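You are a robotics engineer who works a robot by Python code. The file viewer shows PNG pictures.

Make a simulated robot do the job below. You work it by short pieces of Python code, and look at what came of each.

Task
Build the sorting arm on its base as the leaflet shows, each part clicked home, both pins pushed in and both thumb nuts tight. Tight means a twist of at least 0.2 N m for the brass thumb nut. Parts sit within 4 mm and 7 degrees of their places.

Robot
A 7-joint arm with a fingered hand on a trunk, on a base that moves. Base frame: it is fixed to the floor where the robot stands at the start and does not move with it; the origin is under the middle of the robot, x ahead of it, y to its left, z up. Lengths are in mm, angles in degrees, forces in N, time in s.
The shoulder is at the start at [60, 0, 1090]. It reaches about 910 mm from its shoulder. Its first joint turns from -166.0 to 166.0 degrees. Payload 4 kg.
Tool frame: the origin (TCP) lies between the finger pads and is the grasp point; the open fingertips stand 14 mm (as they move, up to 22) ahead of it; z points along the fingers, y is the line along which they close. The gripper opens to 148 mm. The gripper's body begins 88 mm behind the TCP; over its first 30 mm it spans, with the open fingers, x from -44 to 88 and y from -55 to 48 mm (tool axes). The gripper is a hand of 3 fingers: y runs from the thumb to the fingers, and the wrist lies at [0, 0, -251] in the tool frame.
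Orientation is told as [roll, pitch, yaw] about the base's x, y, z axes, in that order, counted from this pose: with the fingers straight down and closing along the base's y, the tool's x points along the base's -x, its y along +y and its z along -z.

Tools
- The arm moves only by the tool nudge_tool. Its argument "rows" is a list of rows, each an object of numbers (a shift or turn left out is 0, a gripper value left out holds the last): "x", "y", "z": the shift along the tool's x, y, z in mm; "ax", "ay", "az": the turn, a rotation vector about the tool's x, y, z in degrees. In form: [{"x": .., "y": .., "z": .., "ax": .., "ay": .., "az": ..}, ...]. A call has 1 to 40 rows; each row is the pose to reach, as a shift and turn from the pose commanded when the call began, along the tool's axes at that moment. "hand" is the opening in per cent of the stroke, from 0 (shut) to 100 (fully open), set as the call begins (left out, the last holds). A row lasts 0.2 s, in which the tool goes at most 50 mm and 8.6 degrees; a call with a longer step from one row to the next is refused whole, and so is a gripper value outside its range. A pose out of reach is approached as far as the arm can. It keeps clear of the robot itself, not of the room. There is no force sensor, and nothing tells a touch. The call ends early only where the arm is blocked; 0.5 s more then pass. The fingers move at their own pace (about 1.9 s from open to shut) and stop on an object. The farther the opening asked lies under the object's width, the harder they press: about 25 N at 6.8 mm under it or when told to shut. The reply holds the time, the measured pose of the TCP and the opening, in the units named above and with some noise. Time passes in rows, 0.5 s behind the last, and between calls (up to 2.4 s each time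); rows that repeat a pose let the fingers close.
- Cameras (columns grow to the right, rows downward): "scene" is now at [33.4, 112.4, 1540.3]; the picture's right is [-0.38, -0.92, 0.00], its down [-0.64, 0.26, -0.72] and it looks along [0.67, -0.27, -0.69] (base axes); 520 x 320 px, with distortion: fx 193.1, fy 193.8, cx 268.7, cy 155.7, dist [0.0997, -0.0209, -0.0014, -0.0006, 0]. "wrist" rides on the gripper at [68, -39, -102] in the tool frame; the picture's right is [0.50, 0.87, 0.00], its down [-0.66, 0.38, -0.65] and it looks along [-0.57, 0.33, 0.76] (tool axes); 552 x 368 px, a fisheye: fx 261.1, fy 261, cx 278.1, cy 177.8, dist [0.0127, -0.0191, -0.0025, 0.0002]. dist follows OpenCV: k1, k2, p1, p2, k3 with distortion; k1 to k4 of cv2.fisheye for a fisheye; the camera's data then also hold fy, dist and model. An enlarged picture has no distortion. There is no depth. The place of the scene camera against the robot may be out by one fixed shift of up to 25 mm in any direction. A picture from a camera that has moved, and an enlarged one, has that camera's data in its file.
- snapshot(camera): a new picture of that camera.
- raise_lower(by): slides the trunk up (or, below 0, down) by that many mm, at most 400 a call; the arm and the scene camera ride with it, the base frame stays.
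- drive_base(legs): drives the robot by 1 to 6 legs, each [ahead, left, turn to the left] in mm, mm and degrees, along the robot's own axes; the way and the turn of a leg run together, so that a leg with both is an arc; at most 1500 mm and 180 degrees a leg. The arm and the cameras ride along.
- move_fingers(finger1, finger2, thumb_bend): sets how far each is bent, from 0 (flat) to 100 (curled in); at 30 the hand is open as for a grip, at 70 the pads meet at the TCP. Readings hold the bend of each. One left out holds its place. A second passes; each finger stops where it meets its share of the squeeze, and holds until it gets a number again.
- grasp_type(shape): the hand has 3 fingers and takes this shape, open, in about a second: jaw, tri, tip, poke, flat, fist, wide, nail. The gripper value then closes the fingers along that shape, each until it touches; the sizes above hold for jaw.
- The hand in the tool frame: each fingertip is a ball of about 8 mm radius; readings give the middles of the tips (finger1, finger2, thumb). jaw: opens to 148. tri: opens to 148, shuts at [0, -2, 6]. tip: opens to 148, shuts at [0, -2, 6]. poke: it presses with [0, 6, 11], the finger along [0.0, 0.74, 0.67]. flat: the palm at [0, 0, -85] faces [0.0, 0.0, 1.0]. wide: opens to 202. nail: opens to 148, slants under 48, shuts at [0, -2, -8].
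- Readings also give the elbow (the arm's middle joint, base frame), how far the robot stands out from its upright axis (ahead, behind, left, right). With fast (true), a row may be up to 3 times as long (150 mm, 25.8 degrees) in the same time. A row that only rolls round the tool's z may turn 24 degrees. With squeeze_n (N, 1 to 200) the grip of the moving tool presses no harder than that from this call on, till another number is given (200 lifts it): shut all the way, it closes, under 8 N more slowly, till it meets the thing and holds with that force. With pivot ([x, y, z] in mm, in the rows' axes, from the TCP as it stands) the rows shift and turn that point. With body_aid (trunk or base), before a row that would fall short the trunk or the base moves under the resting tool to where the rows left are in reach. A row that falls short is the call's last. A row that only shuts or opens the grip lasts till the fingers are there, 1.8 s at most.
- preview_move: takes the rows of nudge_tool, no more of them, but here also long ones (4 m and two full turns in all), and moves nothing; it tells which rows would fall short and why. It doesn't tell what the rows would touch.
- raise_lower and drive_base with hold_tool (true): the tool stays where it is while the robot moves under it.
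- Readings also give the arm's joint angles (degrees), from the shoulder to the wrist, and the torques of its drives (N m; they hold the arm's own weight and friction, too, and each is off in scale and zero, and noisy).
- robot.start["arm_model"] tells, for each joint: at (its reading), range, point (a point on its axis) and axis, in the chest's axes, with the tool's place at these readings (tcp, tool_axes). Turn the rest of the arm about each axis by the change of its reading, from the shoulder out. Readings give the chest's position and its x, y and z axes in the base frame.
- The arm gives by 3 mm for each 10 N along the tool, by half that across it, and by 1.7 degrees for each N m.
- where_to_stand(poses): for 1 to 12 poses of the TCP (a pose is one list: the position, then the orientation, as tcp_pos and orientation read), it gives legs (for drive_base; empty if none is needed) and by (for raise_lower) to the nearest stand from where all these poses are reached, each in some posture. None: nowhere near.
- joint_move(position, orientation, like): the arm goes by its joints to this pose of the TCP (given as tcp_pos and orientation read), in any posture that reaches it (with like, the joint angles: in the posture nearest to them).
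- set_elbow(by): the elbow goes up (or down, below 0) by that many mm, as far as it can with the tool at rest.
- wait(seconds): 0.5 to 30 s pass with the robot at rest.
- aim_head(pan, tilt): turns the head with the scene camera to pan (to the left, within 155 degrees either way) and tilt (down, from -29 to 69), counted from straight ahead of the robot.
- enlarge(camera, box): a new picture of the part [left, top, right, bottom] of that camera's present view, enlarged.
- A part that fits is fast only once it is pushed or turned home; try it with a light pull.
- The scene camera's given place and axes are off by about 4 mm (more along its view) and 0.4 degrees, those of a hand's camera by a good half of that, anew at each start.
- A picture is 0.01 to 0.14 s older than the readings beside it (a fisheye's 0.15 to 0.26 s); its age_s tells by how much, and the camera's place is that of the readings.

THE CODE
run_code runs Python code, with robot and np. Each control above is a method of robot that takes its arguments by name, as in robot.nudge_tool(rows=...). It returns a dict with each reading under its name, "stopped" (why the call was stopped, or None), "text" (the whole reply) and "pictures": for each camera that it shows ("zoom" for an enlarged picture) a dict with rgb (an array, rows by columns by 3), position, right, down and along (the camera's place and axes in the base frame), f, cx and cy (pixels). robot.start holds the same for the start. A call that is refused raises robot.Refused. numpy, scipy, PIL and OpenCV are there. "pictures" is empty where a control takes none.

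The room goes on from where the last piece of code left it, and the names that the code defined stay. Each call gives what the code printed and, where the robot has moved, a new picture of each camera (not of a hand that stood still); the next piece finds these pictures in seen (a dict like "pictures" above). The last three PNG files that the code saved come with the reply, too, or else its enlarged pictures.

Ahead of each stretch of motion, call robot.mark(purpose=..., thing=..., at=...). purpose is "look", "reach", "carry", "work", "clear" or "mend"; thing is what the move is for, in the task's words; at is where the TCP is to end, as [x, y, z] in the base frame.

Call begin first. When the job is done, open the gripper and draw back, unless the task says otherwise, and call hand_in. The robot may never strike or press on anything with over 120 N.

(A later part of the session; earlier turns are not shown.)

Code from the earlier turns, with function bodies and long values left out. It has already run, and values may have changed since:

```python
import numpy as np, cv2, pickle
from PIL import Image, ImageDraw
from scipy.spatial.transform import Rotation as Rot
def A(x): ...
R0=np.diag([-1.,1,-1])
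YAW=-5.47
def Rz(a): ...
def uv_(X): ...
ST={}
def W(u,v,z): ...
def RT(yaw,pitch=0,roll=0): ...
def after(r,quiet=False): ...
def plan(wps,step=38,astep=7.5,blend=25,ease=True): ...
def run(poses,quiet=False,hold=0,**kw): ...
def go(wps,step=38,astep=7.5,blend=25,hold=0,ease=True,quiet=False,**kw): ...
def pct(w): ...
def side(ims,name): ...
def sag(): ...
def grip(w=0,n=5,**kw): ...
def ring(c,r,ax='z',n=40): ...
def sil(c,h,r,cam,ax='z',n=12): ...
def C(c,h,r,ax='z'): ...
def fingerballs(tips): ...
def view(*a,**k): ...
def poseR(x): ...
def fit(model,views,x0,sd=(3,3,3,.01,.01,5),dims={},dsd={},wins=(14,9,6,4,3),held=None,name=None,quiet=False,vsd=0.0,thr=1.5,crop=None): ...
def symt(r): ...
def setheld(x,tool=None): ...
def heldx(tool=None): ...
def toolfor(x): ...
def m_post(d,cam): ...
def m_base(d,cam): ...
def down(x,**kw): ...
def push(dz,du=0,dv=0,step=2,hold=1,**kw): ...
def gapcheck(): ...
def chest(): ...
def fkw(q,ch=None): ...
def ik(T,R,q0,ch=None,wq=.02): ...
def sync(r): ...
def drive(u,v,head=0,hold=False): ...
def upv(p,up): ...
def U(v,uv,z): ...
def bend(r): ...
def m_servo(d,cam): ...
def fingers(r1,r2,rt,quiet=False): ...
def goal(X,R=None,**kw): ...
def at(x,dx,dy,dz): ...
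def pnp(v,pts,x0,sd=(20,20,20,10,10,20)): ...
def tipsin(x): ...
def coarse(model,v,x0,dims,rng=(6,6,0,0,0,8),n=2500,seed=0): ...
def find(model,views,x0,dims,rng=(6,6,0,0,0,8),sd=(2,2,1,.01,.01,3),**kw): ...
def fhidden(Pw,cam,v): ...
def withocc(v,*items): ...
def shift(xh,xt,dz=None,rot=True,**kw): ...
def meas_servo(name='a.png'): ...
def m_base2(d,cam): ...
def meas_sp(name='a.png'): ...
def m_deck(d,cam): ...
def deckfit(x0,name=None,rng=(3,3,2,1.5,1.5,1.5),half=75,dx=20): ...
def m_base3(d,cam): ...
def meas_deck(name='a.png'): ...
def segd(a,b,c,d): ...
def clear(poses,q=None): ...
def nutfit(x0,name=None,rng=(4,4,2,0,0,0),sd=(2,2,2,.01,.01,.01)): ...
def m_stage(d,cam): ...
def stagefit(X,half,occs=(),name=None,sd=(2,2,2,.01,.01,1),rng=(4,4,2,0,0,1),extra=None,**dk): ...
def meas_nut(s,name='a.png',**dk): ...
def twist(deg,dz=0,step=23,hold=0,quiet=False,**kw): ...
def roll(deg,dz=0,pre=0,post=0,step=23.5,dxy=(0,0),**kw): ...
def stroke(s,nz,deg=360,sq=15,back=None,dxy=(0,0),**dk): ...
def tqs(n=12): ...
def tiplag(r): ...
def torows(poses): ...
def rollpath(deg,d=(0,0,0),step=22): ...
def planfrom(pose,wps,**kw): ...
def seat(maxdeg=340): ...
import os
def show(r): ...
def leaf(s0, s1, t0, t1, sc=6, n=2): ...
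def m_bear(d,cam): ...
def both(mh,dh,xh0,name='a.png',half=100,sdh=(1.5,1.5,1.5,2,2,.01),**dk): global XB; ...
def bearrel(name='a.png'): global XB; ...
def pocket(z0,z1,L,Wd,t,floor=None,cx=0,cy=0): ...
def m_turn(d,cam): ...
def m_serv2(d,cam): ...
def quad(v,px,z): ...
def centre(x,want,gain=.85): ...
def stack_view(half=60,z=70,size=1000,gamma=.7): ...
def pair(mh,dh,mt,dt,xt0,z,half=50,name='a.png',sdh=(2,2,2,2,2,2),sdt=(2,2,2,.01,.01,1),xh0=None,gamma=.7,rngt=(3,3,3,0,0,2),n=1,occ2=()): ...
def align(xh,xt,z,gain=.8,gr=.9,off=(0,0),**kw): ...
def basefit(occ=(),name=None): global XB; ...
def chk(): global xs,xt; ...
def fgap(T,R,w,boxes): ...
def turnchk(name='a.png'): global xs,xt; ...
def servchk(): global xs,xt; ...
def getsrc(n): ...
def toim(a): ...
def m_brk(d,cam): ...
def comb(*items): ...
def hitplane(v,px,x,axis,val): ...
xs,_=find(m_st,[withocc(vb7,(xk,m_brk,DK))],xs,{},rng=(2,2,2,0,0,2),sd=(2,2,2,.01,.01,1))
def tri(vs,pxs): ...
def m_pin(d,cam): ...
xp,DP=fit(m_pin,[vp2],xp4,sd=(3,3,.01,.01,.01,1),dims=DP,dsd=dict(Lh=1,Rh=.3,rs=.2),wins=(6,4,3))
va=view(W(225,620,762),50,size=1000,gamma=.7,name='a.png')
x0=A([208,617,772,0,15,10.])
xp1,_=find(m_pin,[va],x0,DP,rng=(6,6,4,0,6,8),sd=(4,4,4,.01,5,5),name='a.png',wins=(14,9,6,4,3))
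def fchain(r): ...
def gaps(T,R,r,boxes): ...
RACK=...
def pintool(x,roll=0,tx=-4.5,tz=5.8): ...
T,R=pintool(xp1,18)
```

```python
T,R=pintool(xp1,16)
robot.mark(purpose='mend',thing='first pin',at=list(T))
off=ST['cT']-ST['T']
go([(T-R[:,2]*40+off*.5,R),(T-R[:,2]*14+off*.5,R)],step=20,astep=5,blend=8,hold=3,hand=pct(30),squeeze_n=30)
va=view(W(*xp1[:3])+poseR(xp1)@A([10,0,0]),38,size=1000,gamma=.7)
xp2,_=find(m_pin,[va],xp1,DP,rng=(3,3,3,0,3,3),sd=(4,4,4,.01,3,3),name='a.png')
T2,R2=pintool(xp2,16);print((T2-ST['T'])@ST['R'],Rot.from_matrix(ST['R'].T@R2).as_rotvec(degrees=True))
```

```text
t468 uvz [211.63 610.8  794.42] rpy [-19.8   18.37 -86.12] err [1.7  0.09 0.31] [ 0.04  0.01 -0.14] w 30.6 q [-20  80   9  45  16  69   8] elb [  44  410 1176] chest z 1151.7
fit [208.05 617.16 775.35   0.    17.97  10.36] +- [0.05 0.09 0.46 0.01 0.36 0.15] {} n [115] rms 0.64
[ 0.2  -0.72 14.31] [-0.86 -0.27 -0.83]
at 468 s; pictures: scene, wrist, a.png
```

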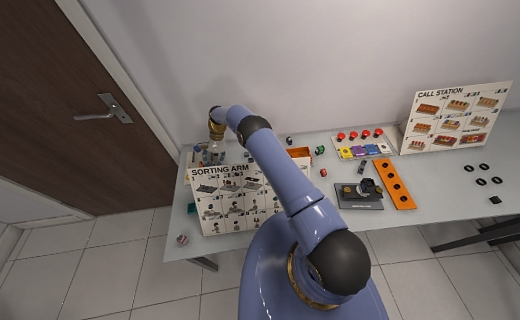

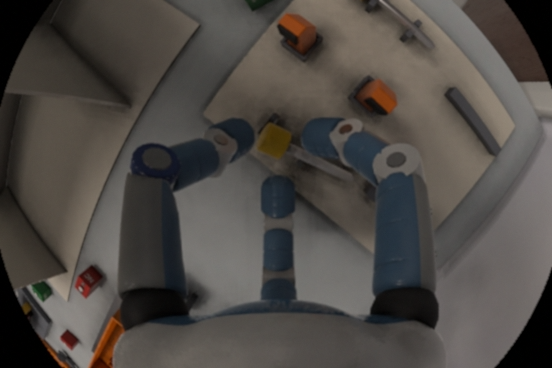

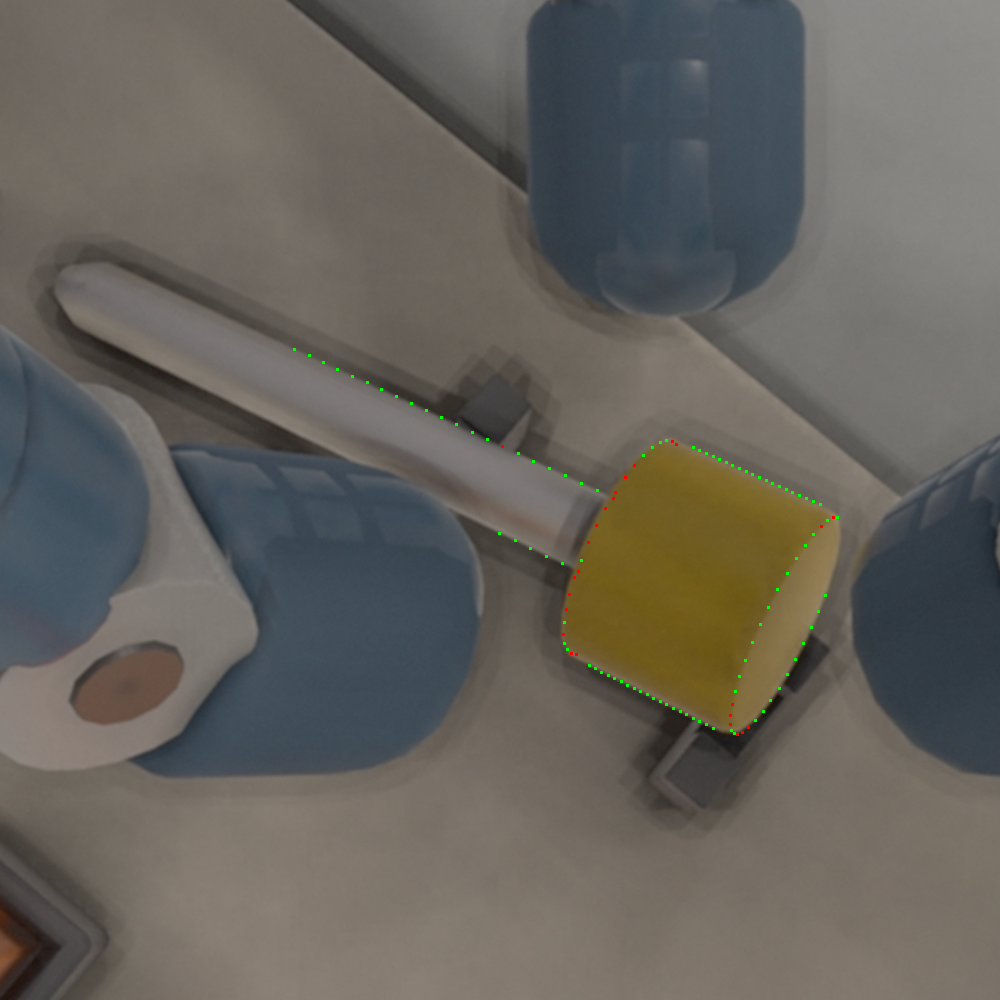

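```python
T2,R2=pintool(xp2,16,tx=-4.6,tz=6.5)
go([(ST['cT']+T2-ST['T'],R2@ST['R'].T@ST['cR'])],step=7,hold=3)
va=view(W(*xp2[:3])+poseR(xp2)@A([10,0,0]),38,size=1000,gamma=.7)
xp2,_=find(m_pin,[va],xp2,DP,rng=(2,2,2,0,2,2),sd=(4,4,4,.01,3,3),name='a.png')
T2,R2=pintool(xp2,16,tx=-4.6,tz=6.5);print((T2-ST['T'])@ST['R'],Rot.from_matrix(ST['R'].T@R2).as_rotvec(degrees=True))
```

```text
t469 uvz [205.76 616.12 782.55] rpy [-18.5   18.09 -85.2 ] err [1.48 1.64 0.26] [-0.25 -0.16 -0.18] w 30.6 q [-21  80   9  48  15  66   8] elb [  46  417 1179] chest z 1151.7
fit [208.05 618.24 775.24  -0.    19.3   10.13] +- [0.04 0.09 0.38 0.01 0.47 0.16] {} n [155] rms 0.42
[-0.46  0.28 -0.24] [1.35 0.52 0.48]
at 469 s; pictures: scene, wrist, a.png
```

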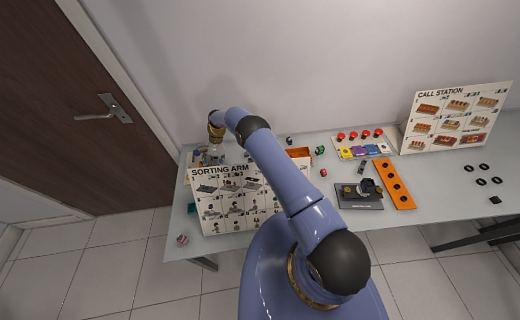

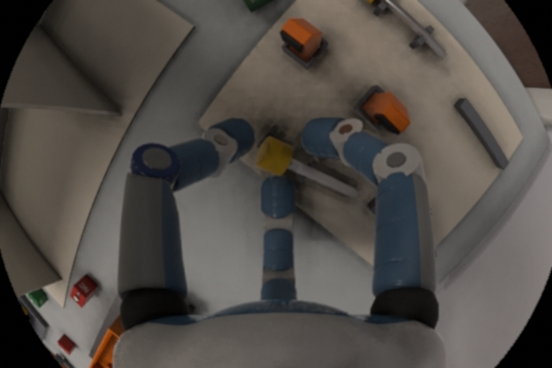

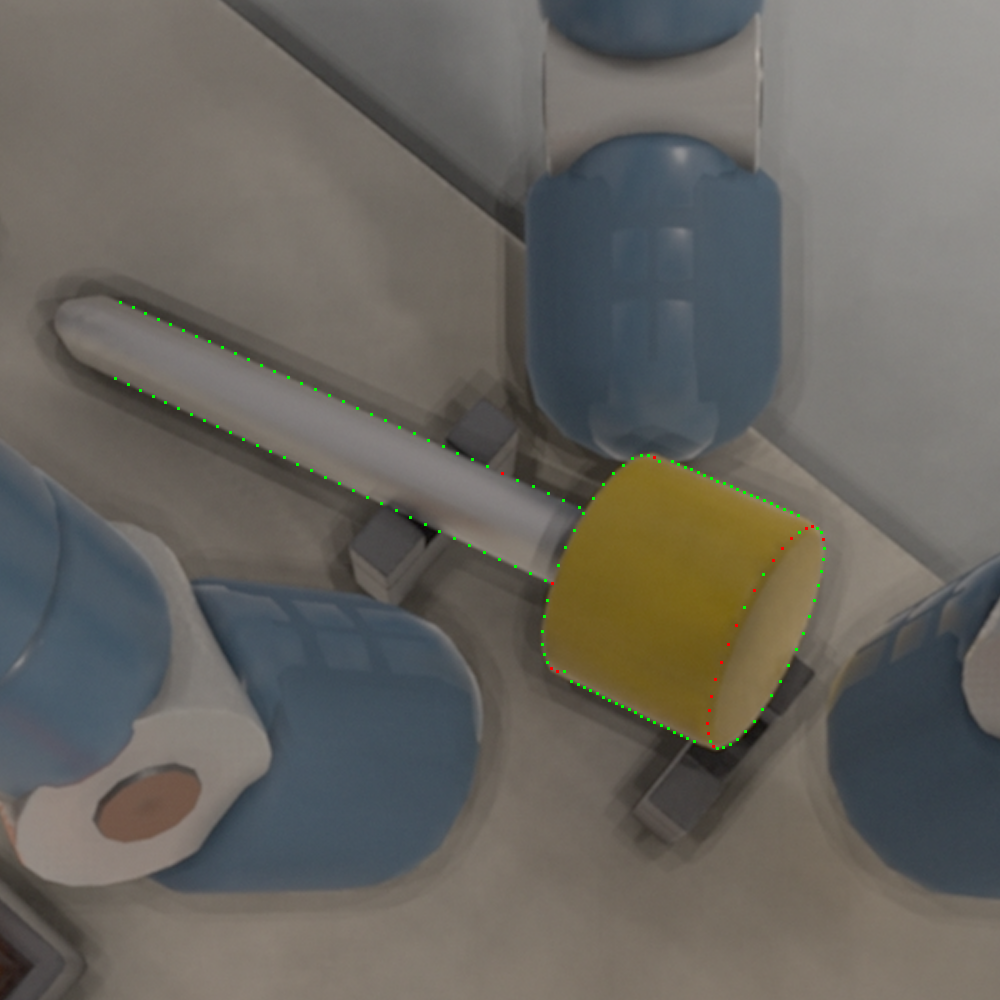

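```python
grip(12,n=4,squeeze_n=14)
va=view(W(*xp2[:3])+poseR(xp2)@A([14,0,0]),40,size=1000,gamma=.7)
xp3,_=find(m_pin,[va],xp2,DP,rng=(2,2,3,0,5,5),sd=(4,4,4,.01,3,3),name='a.png')
print(tipsin(xp3));setheld(xp3)
```

```text
t471 uvz [205.77 616.14 782.54] rpy [-18.5   18.1  -85.19] err [1.49 1.67 0.26] [-0.24 -0.16 -0.18] w 17.8 q [-21  80   9  48  15  66   8] elb [  46  417 1179] chest z 1151.7
   tips [[12.8, 8.2, 5.3], [-12.4, 8.0, 5.4], [-0.4, -14.4, 5.2]] [66.0, 66.0, 66.0]
fit [208.5  618.99 776.63  -0.    18.52   5.1 ] +- [0.12 0.12 0.48 0.01 0.96 0.28] {} n [84] rms 0.5
[[  2.26  11.99   3.17]
 [  4.31 -12.16  -3.71]
 [-19.07  -2.72  -0.55]]
held [0.65 4.84 5.15]
at 471 s; pictures: scene, wrist, a.png
```

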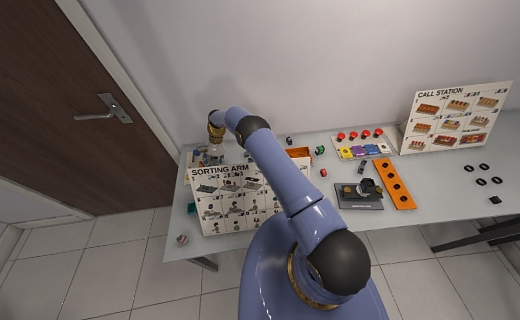

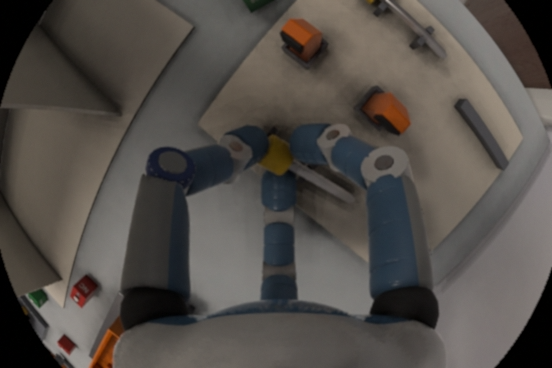

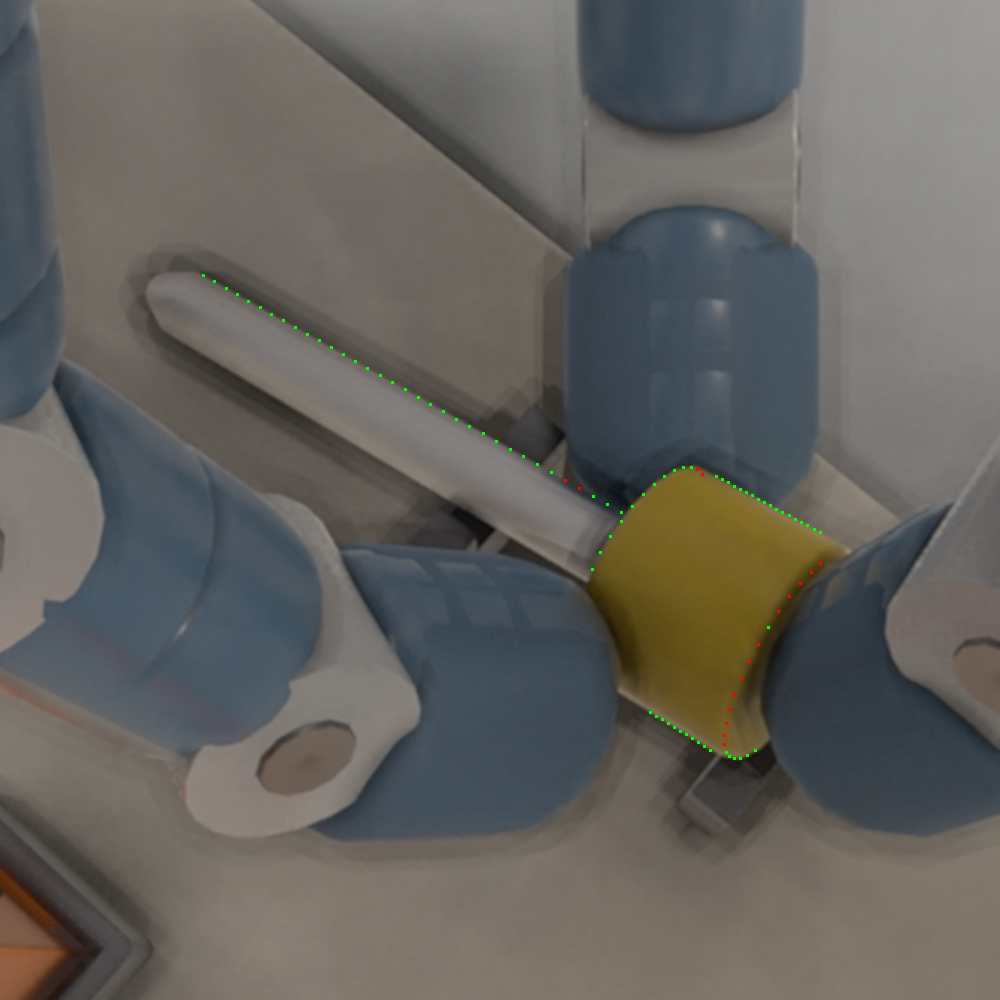

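```python
robot.mark(purpose='carry',thing='first pin',at=list(W(*at(xs,-50,0,39))))
c=ST['cT'];go([(c+[0,0,12]-ST['cR'][:,2]*6,ST['cR'])],step=7,hold=2)
def pinfit(name='a.png',rng=(2,2,2,0,4,4),half=40,ahead=14):
    x0=heldx();v=view(W(*x0[:3])+poseR(x0)@A([ahead,0,0]),half,size=1000,gamma=.7)
    # drop the roll about the pin's own axis
    a=Rz(-YAW)@poseR(x0)[:,0];x0=np.r_[x0[:3],0,-np.degrees(np.arctan2(a[2],a[0])),np.degrees(np.arcsin(a[1]))]
    x,_=find(m_pin,[v],x0,DP,rng=rng,sd=(4,4,4,.01,3,3),name=name)
    print('pin axis in tool',poseR(x)[:,0]@ST['R'],'tips',ST['r']['fingertips']);setheld(x);return x
xp3=pinfit()
```

```text
t472 uvz [209.41 614.65 799.21] rpy [-18.37  18.18 -85.1 ] err [ 3.07  1.79 -0.47] [-0.15 -0.27 -0.12] w 17.4 q [-21  78   9  49  15  67   8] elb [  43  412 1186] chest z 1151.7
fit [212.12 617.03 793.14  -0.    18.17   3.37] +- [0.13 0.12 0.48 0.01 0.93 0.26] {} n [89] rms 0.5
pin axis in tool [-0.12  0.99 -0.03] tips [[12.8, 8.2, 5.3], [-13.7, 7.7, 4.7], [-0.4, -14.4, 5.2]]
held [0.14 4.78 5.19]
at 472 s; pictures: scene, wrist, a.png
```

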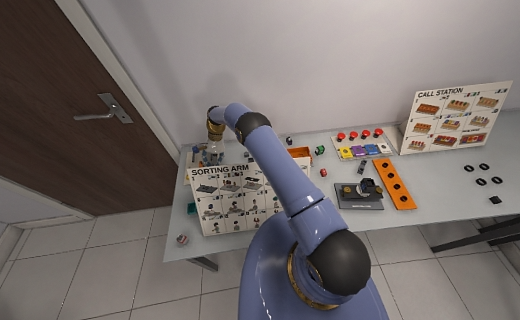

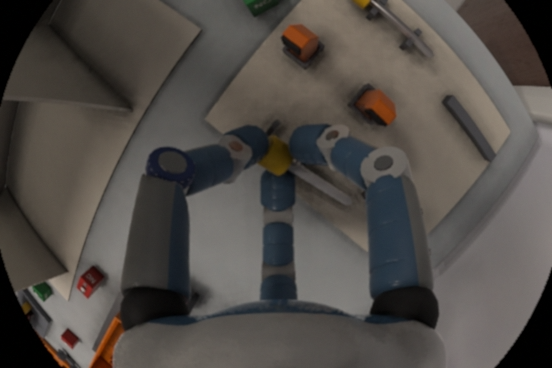

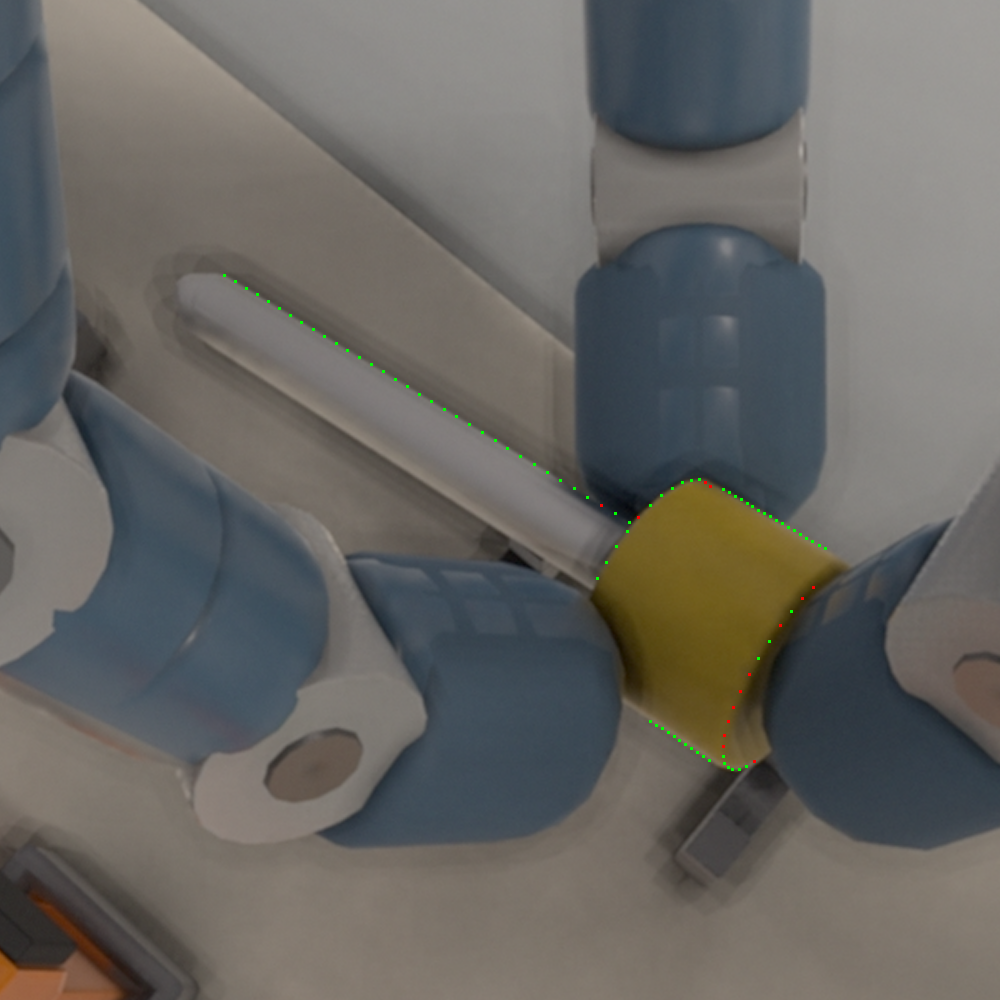

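```python
r=robot.snapshot(camera='wrist');print(r['text'][:300])
xp3=pinfit()
```

```text
taken
fit [212.03 616.97 792.97   0.    19.15   3.09] +- [0.13 0.12 0.49 0.01 0.98 0.28] {} n [87] rms 0.48
pin axis in tool [-0.13  0.99 -0.01] tips [[12.8, 8.2, 5.3], [-13.7, 7.7, 4.7], [-0.4, -14.4, 5.2]]
held [0.04 4.73 5.36]
at 472 s; pictures: a.png
```

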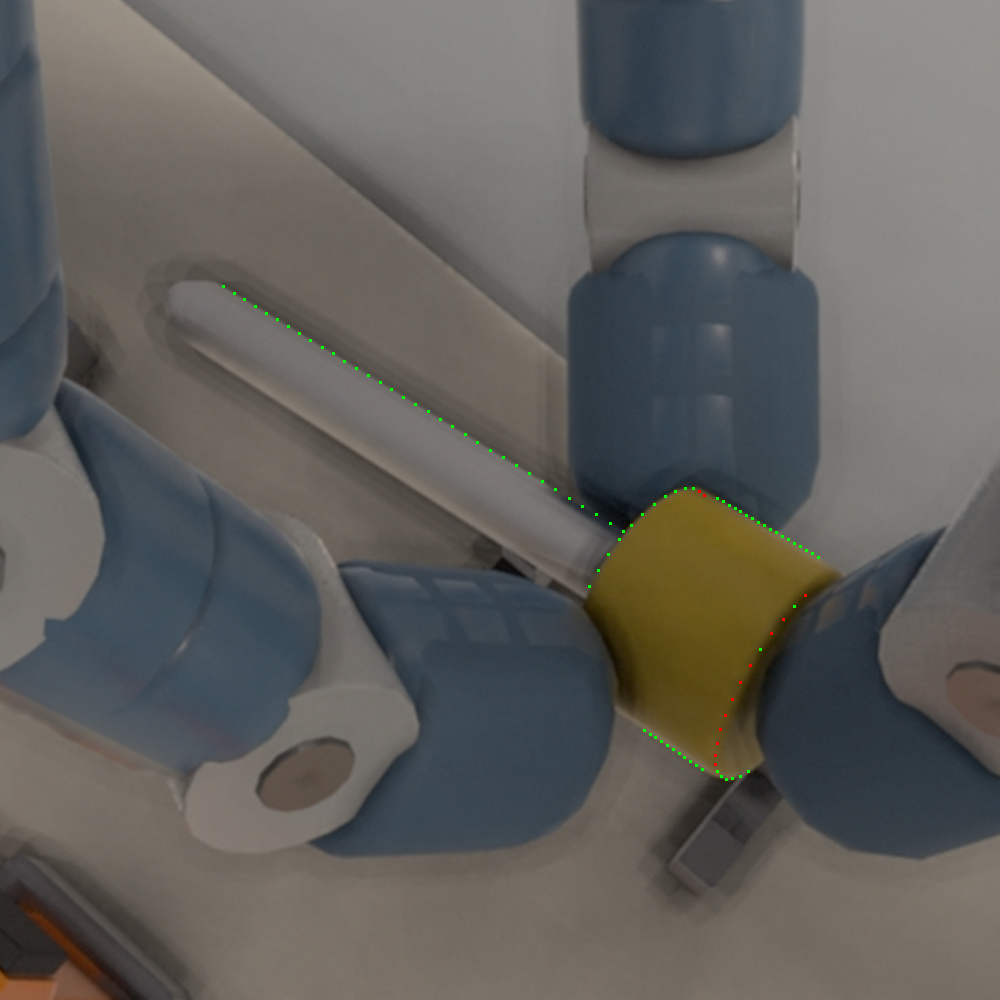

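```python
c=ST['cT']
wps=[(c+[0,0,25],ST['cR']),(W(222,530,850),RT(272))]
clear(plan(wps))
go(wps,step=30,astep=7,hold=1)
xp3=pinfit(rng=(2,2,2,0,6,8))
```

```text
gaps {'fore': 100, 'upper': 130, 'hand': 112, 'fing': 112, 'cam': 90} q end [-30.  56.  -6.  81.   7.  43.  20.]
t474 uvz [224.05 530.23 849.3 ] rpy [  0.18  -0.23 -88.12] err [ 2.05  0.23 -0.7 ] [-0.22 -0.19 -0.12] w 18.3 q [-30  56  -7  81   8  43  19] elb [  -8  435 1310] chest z 1152.0
fit [229.61 528.53 842.19   0.     1.61 -11.05] +- [0.2  0.31 0.49 0.01 1.25 0.66] {} n [92] rms 0.83
pin axis in tool [-0.22  0.97  0.03] tips [[12.4, 6.4, 3.7], [-13.7, 7.7, 4.7], [-0.4, -14.4, 5.2]]
held [-1.85  5.47  7.13]
at 474 s; pictures: scene, wrist, a.png
```

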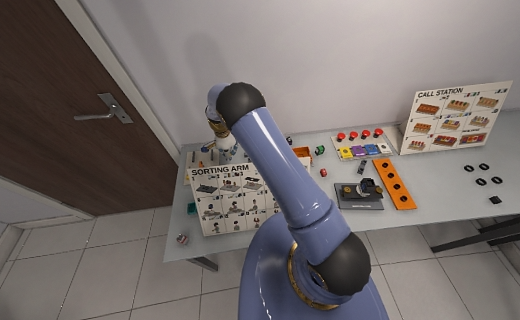

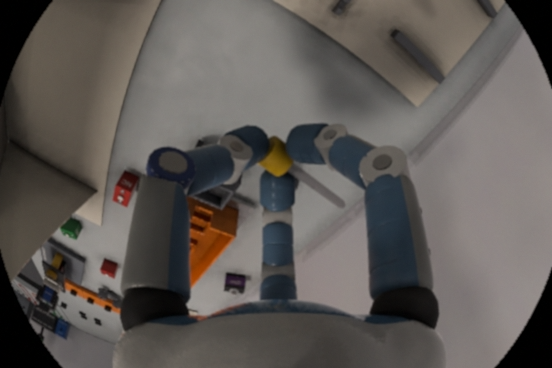

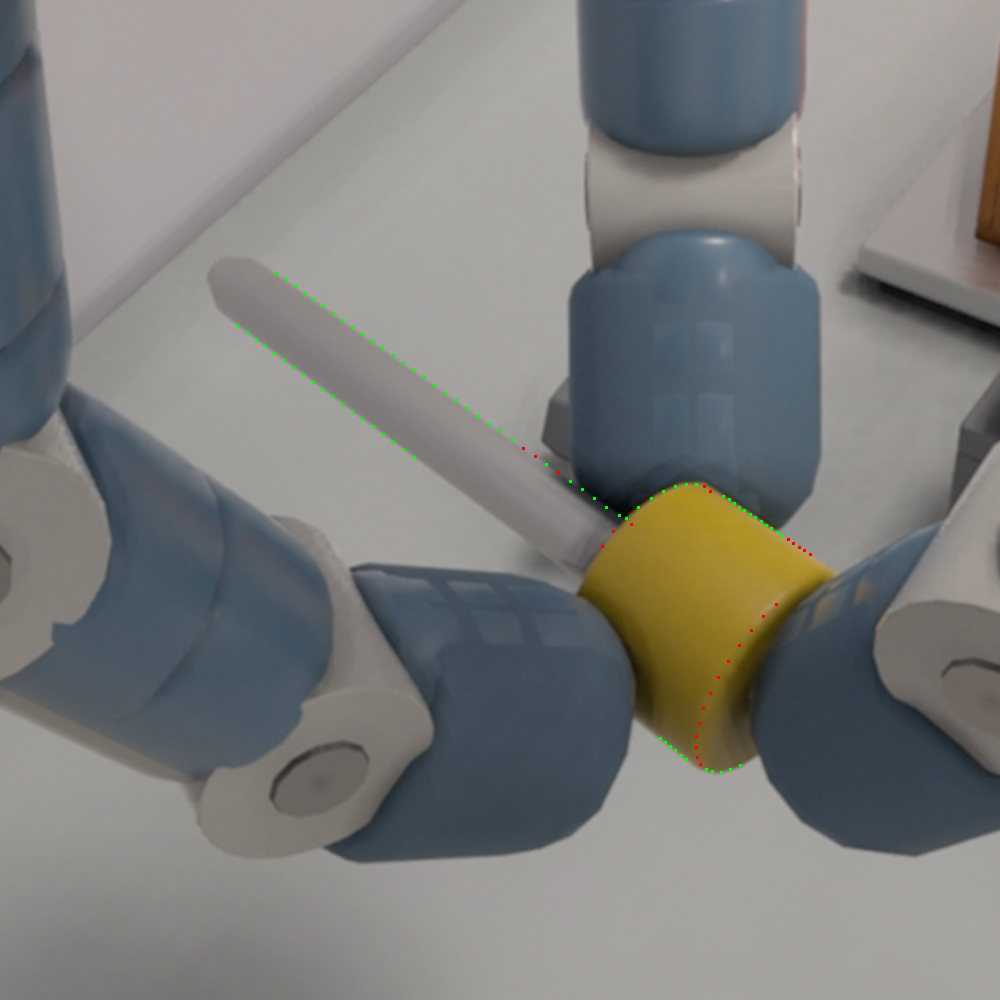

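```python
xp3=pinfit(rng=(2,2,2,0,4,4),name='b.png')
r=robot.wait(seconds=2);after(r)
xp4=pinfit(rng=(2,2,2,0,6,8),name='c.png')
side([Image.open('b.png').resize((900,900)),Image.open('c.png').resize((900,900))],'a.png');os.remove('b.png');os.remove('c.png')
```

```text
fit [229.56 528.62 842.35   0.     1.33 -10.91] +- [0.19 0.28 0.43 0.01 0.76 0.41] {} n [92] rms 0.76
pin axis in tool [-0.22  0.97  0.03] tips [[12.4, 6.4, 3.7], [-13.7, 7.7, 4.7], [-0.4, -14.4, 5.2]]
held [-1.77  5.43  6.97]
t476 uvz [223.92 530.43 849.28] rpy [  0.18  -0.22 -88.12] err [ 1.92  0.43 -0.72] [-0.21 -0.18 -0.12] w 18.5 q [-30  56  -7  81   8  43  19] elb [  -8  435 1310] chest z 1152.0
fit [229.83 527.76 841.94   0.     5.33 -15.46] +- [0.22 0.3  0.47 0.01 0.85 0.41] {} n [92] rms 0.9
pin axis in tool [-0.3   0.95  0.09] tips [[11.4, 7.3, 4.9], [-14.4, 7.4, 5.3], [0.3, -15.0, 4.0]]
held [-2.84  5.79  7.38]
at 476 s; pictures: scene, wrist, a.png
```

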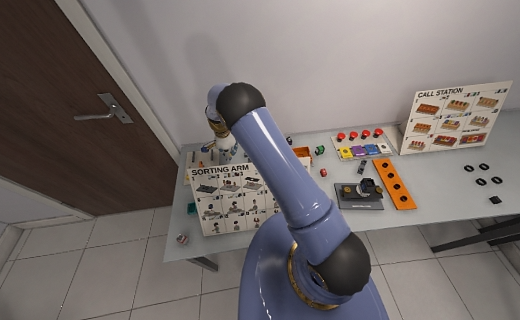

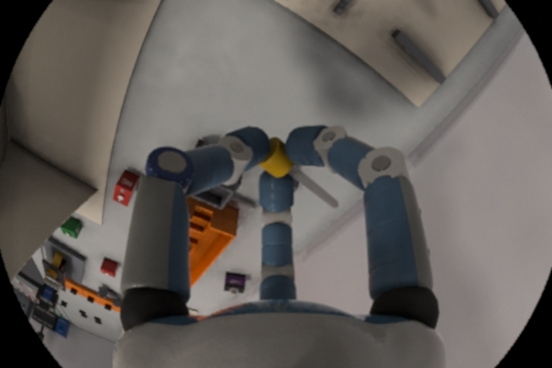

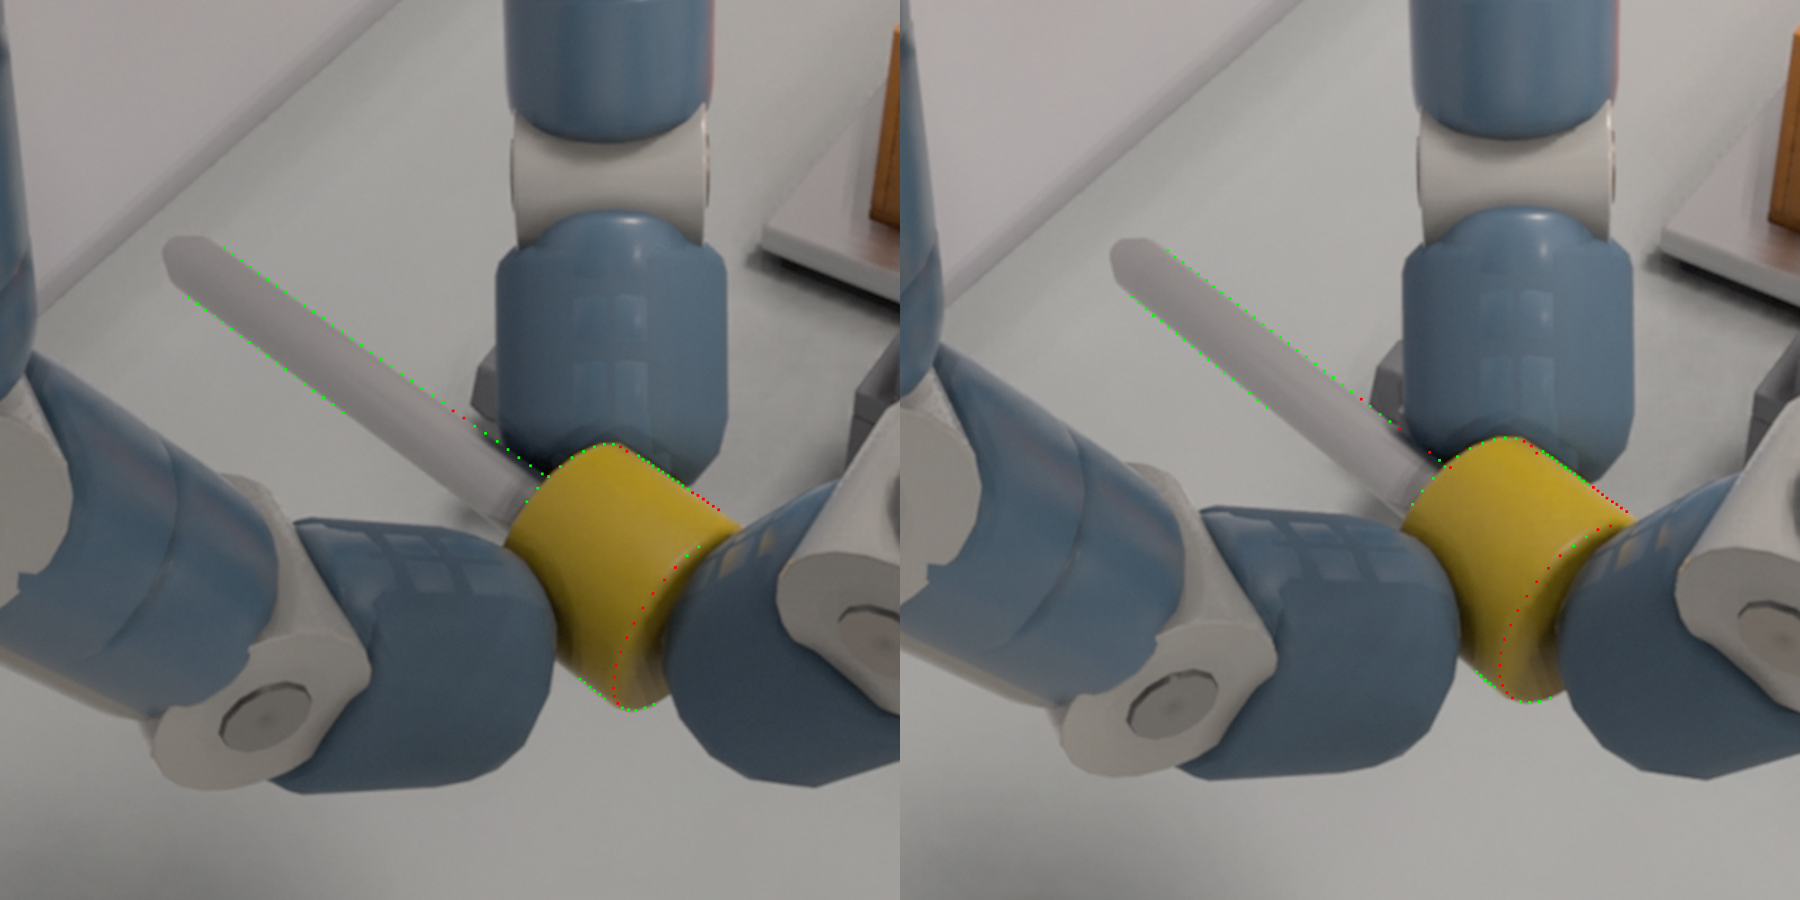

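```python
def m_pin(d,cam):
    Lh,Rh,rs,Ls=d['Lh'],d['Rh'],d['rs'],d['Ls']
    E=ring((-.2,0,0),Rh-.2,'x')+ring((-Lh+.25,0,0),Rh-.3,'x')+sil((-Lh+1,0,0),Lh-2,Rh,cam,'x',n=20)+sil((0,0,0),Ls,rs,cam,'x',n=36)
    if 'Lt' in d: E+=ring((d['Lt'],0,0),d['rt'],'x',40)
    return E,[C((-Lh+.3,0,0),Lh-.6,Rh-.35,'x'),C((0,0,0),Ls,rs,'x')]+([C((0,0,0),d['Lt']-.1,d['rt']+.05,'x')] if 'Lt' in d else [])
# calibrate the tip on the picture taken just after closing (va) 
xc,_=fit(m_pin,[va],A([208.5,618.99,776.63,0,18.5,5.1]),sd=(4,4,4,.01,.01,3),dims=DP,wins=(4,3),quiet=True)
print(hitplane(va,(150,290),xc,2,0),hitplane(va,(195,272),xc,2,0))
x0=heldx();vw=view(W(*x0[:3])+poseR(x0)@A([18,0,0]),42,size=900,gamma=.7,name='b.png')
vs=view(W(*x0[:3])+poseR(x0)@A([18,0,0]),50,cam='scene',size=900,gamma=.7,n=2,name='c.png')
side([Image.open('b.png'),Image.open('c.png')],'a.png');os.remove('b.png');os.remove('c.png')
```

```text
[54.27  0.88  0.  ] [51.61 -2.7   0.  ]
at 476 s; pictures: a.png
```

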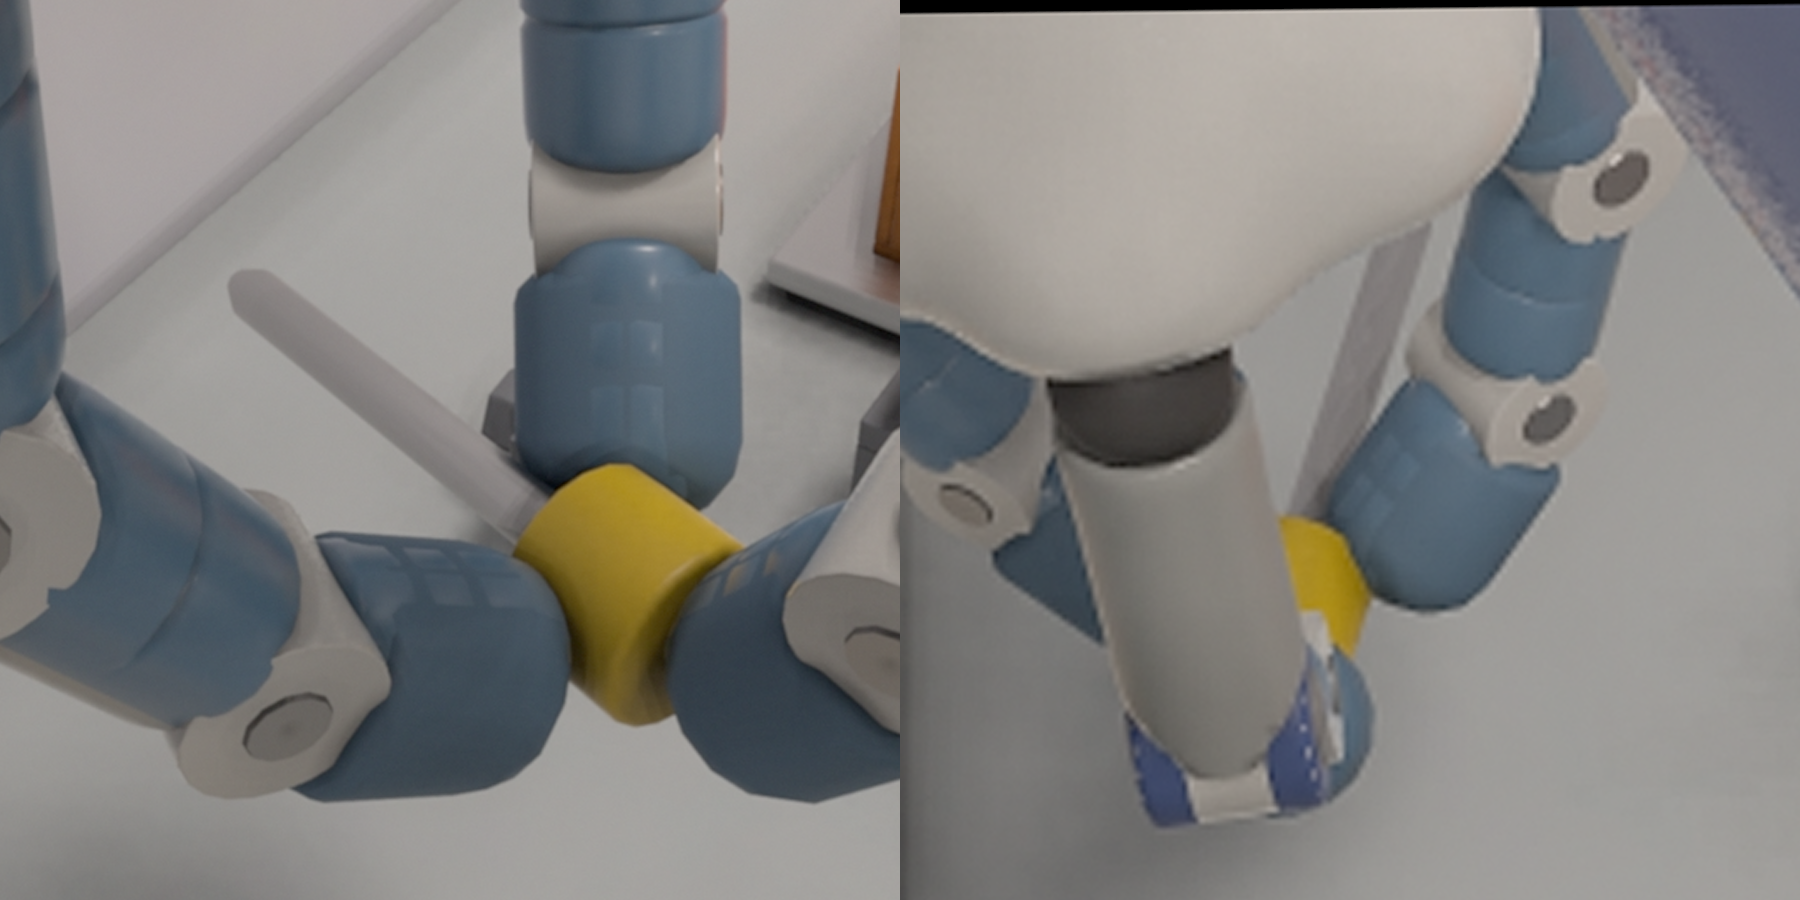

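```python
print(getsrc('fhidden'))
_fb_old=fingerballs
def fingerballs(tips):
    out=[]
    for t in tips:
        t=A(t);r=np.hypot(t[0],t[1]);e=A([t[0]/r,t[1]/r,0]);Z=A([0,0,1.])
        K=[(t,8.6),(t+15.7*e-14.7*Z,10.5),(t+(27-max(r-24.5,0)*.3)*e-47*Z,12.5),(40*e-88*Z,13.5)]
        for (k0,r0),(k1,r1),n in zip(K[:-1],K[1:],(6,7,7)):
            for s in np.linspace(0,1,n,endpoint=False): out.append(np.r_[k0*(1-s)+k1*s,r0*(1-s)+r1*s])
    return A(out)
DP.update(Lt=54.1,rt=1.4)
xp5,_=find(m_pin,[vw],xp4,DP,rng=(2,2,2,0,5,3),sd=(4,4,4,.01,5,5),name='a.png')
print(poseR(xp5)[:,0]@ST['R'],tipsin(xp5));setheld(xp5)
```

```text
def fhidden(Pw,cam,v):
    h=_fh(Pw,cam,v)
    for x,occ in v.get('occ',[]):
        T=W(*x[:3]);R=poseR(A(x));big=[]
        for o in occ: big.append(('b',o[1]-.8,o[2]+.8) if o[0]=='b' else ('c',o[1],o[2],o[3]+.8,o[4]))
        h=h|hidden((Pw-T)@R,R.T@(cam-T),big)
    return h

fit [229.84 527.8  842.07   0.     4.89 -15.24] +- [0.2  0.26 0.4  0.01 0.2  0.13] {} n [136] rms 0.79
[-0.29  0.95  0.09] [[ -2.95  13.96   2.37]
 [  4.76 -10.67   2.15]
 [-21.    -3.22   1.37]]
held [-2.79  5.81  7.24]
at 476 s; pictures: a.png
```

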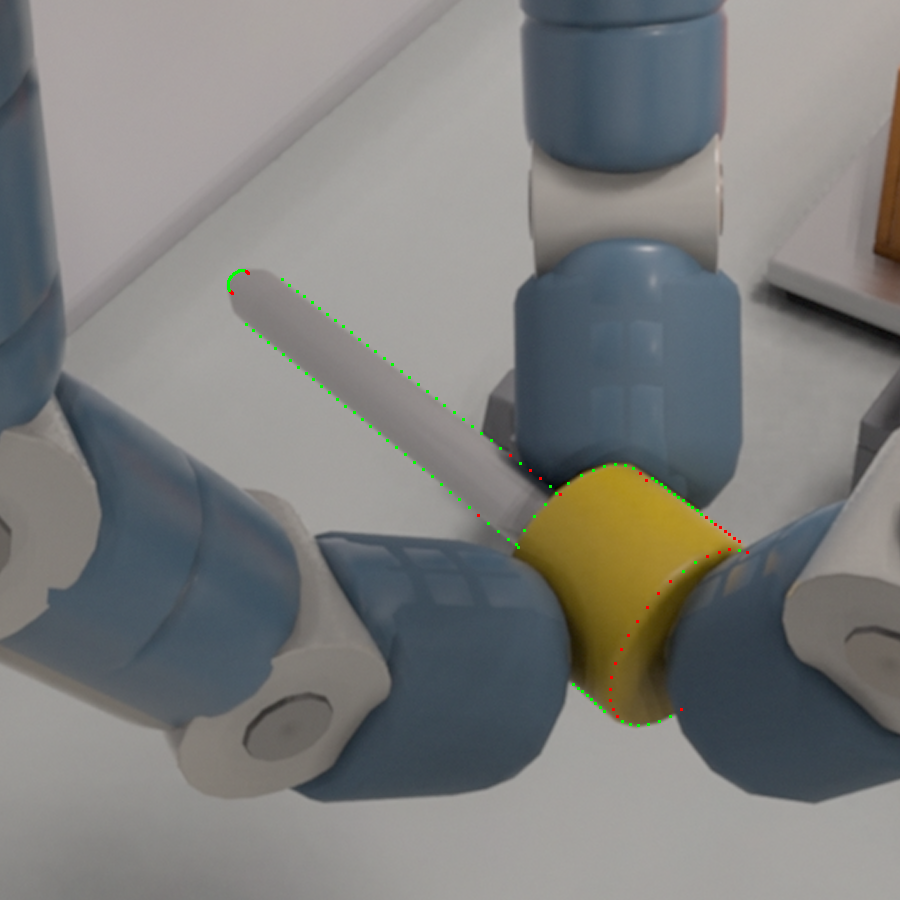

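```python
cam=uv_(vw['position']);dv=(cam-xp5[:3])/np.linalg.norm(cam-xp5[:3])
for s in (-2,0,1.5,3,4.5):
    x0=xp5.copy();x0[:3]+=dv*s
    x,_=fit(m_pin,[vw],x0,sd=(4,4,4,.01,5,5),dims=DP,wins=(5,4,3))
    print('   ',s,tipsin(x).round(1).tolist())
Image.fromarray(vw['rgb']).crop((480,430,800,750)).resize((960,960),Image.LANCZOS).save('a.png')
```

```text
fit [229.86 527.78 842.04   0.     4.88 -15.25] +- [0.2  0.26 0.41 0.01 0.21 0.13] {} n [137] rms 0.79
    -2 [[-3.0, 14.0, 2.4], [4.7, -10.7, 2.2], [-21.0, -3.2, 1.4]]
fit [229.86 527.79 842.05   0.     4.88 -15.25] +- [0.2  0.26 0.4  0.01 0.2  0.13] {} n [134] rms 0.79
    0 [[-3.0, 14.0, 2.4], [4.7, -10.7, 2.2], [-21.0, -3.2, 1.4]]
fit [229.83 527.83 842.12   0.     4.9  -15.26] +- [0.2  0.26 0.4  0.01 0.2  0.13] {} n [134] rms 0.8
    1.5 [[-2.9, 13.9, 2.3], [4.8, -10.7, 2.1], [-21.0, -3.2, 1.3]]
fit [229.82 527.84 842.14   0.     4.92 -15.25] +- [0.2  0.26 0.39 0.01 0.2  0.12] {} n [137] rms 0.78
    3 [[-2.9, 13.9, 2.3], [4.8, -10.7, 2.1], [-21.0, -3.3, 1.3]]
fit [229.82 527.85 842.15   0.     4.94 -15.25] +- [0.2  0.26 0.4  0.01 0.22 0.13] {} n [124] rms 0.76
    4.5 [[-2.9, 13.9, 2.3], [4.8, -10.7, 2.1], [-21.0, -3.3, 1.3]]
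at 476 s; pictures: a.png
```

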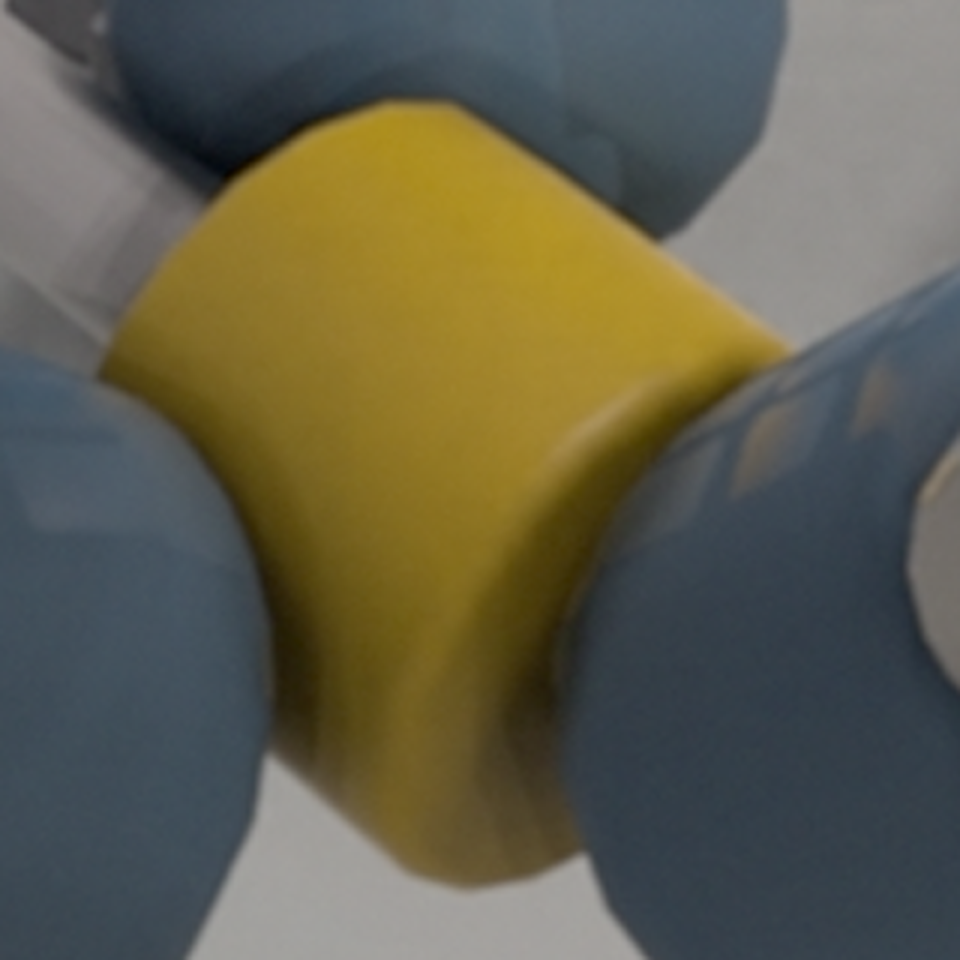

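```python
xs=A([-14.5,-12.0,818.6,0,0,-8.0])
g=np.r_[at(xs,-24.9-54.2-11,0,33.46),0,0,xs[5]]
T,R=toolfor(g);print(uv_(T))
wps=[(W(230,420,880),RT(274)),(W(212,170,885),RT(276)),(W(110,62,893),RT(278)),(W(-40,60,893),R),(W(-98,50,880),R),(T,R)]
P=plan(wps,step=42);clear(P);print(len(P))
run(P,hold=2,squeeze_n=7)
x0=heldx();print(x0)
vw=view(W(*at(xs,-50,0,33)),62,size=1200,gamma=.6,name='a.png')
```

```text
[-110.52    2.32  858.74]
gaps {'fore': 130, 'upper': 235, 'hand': 103, 'fing': 92, 'cam': 28} q end [ 72.  33.   8. 135.   1.  11. -76.]
21
t481 uvz [-109.14    2.63  856.82] rpy [  5.03  -0.66 -81.04] err [ 1.37  0.31 -1.92] [-0.28 -0.01 -0.14] w 18.4 q [ 72  33   8 134   1  11 -75] elb [-198   86 1412] chest z 1152.0
[-102.35    0.8   850.15   -0.28   -0.01   -8.14]
at 481 s; pictures: scene, wrist, a.png
```

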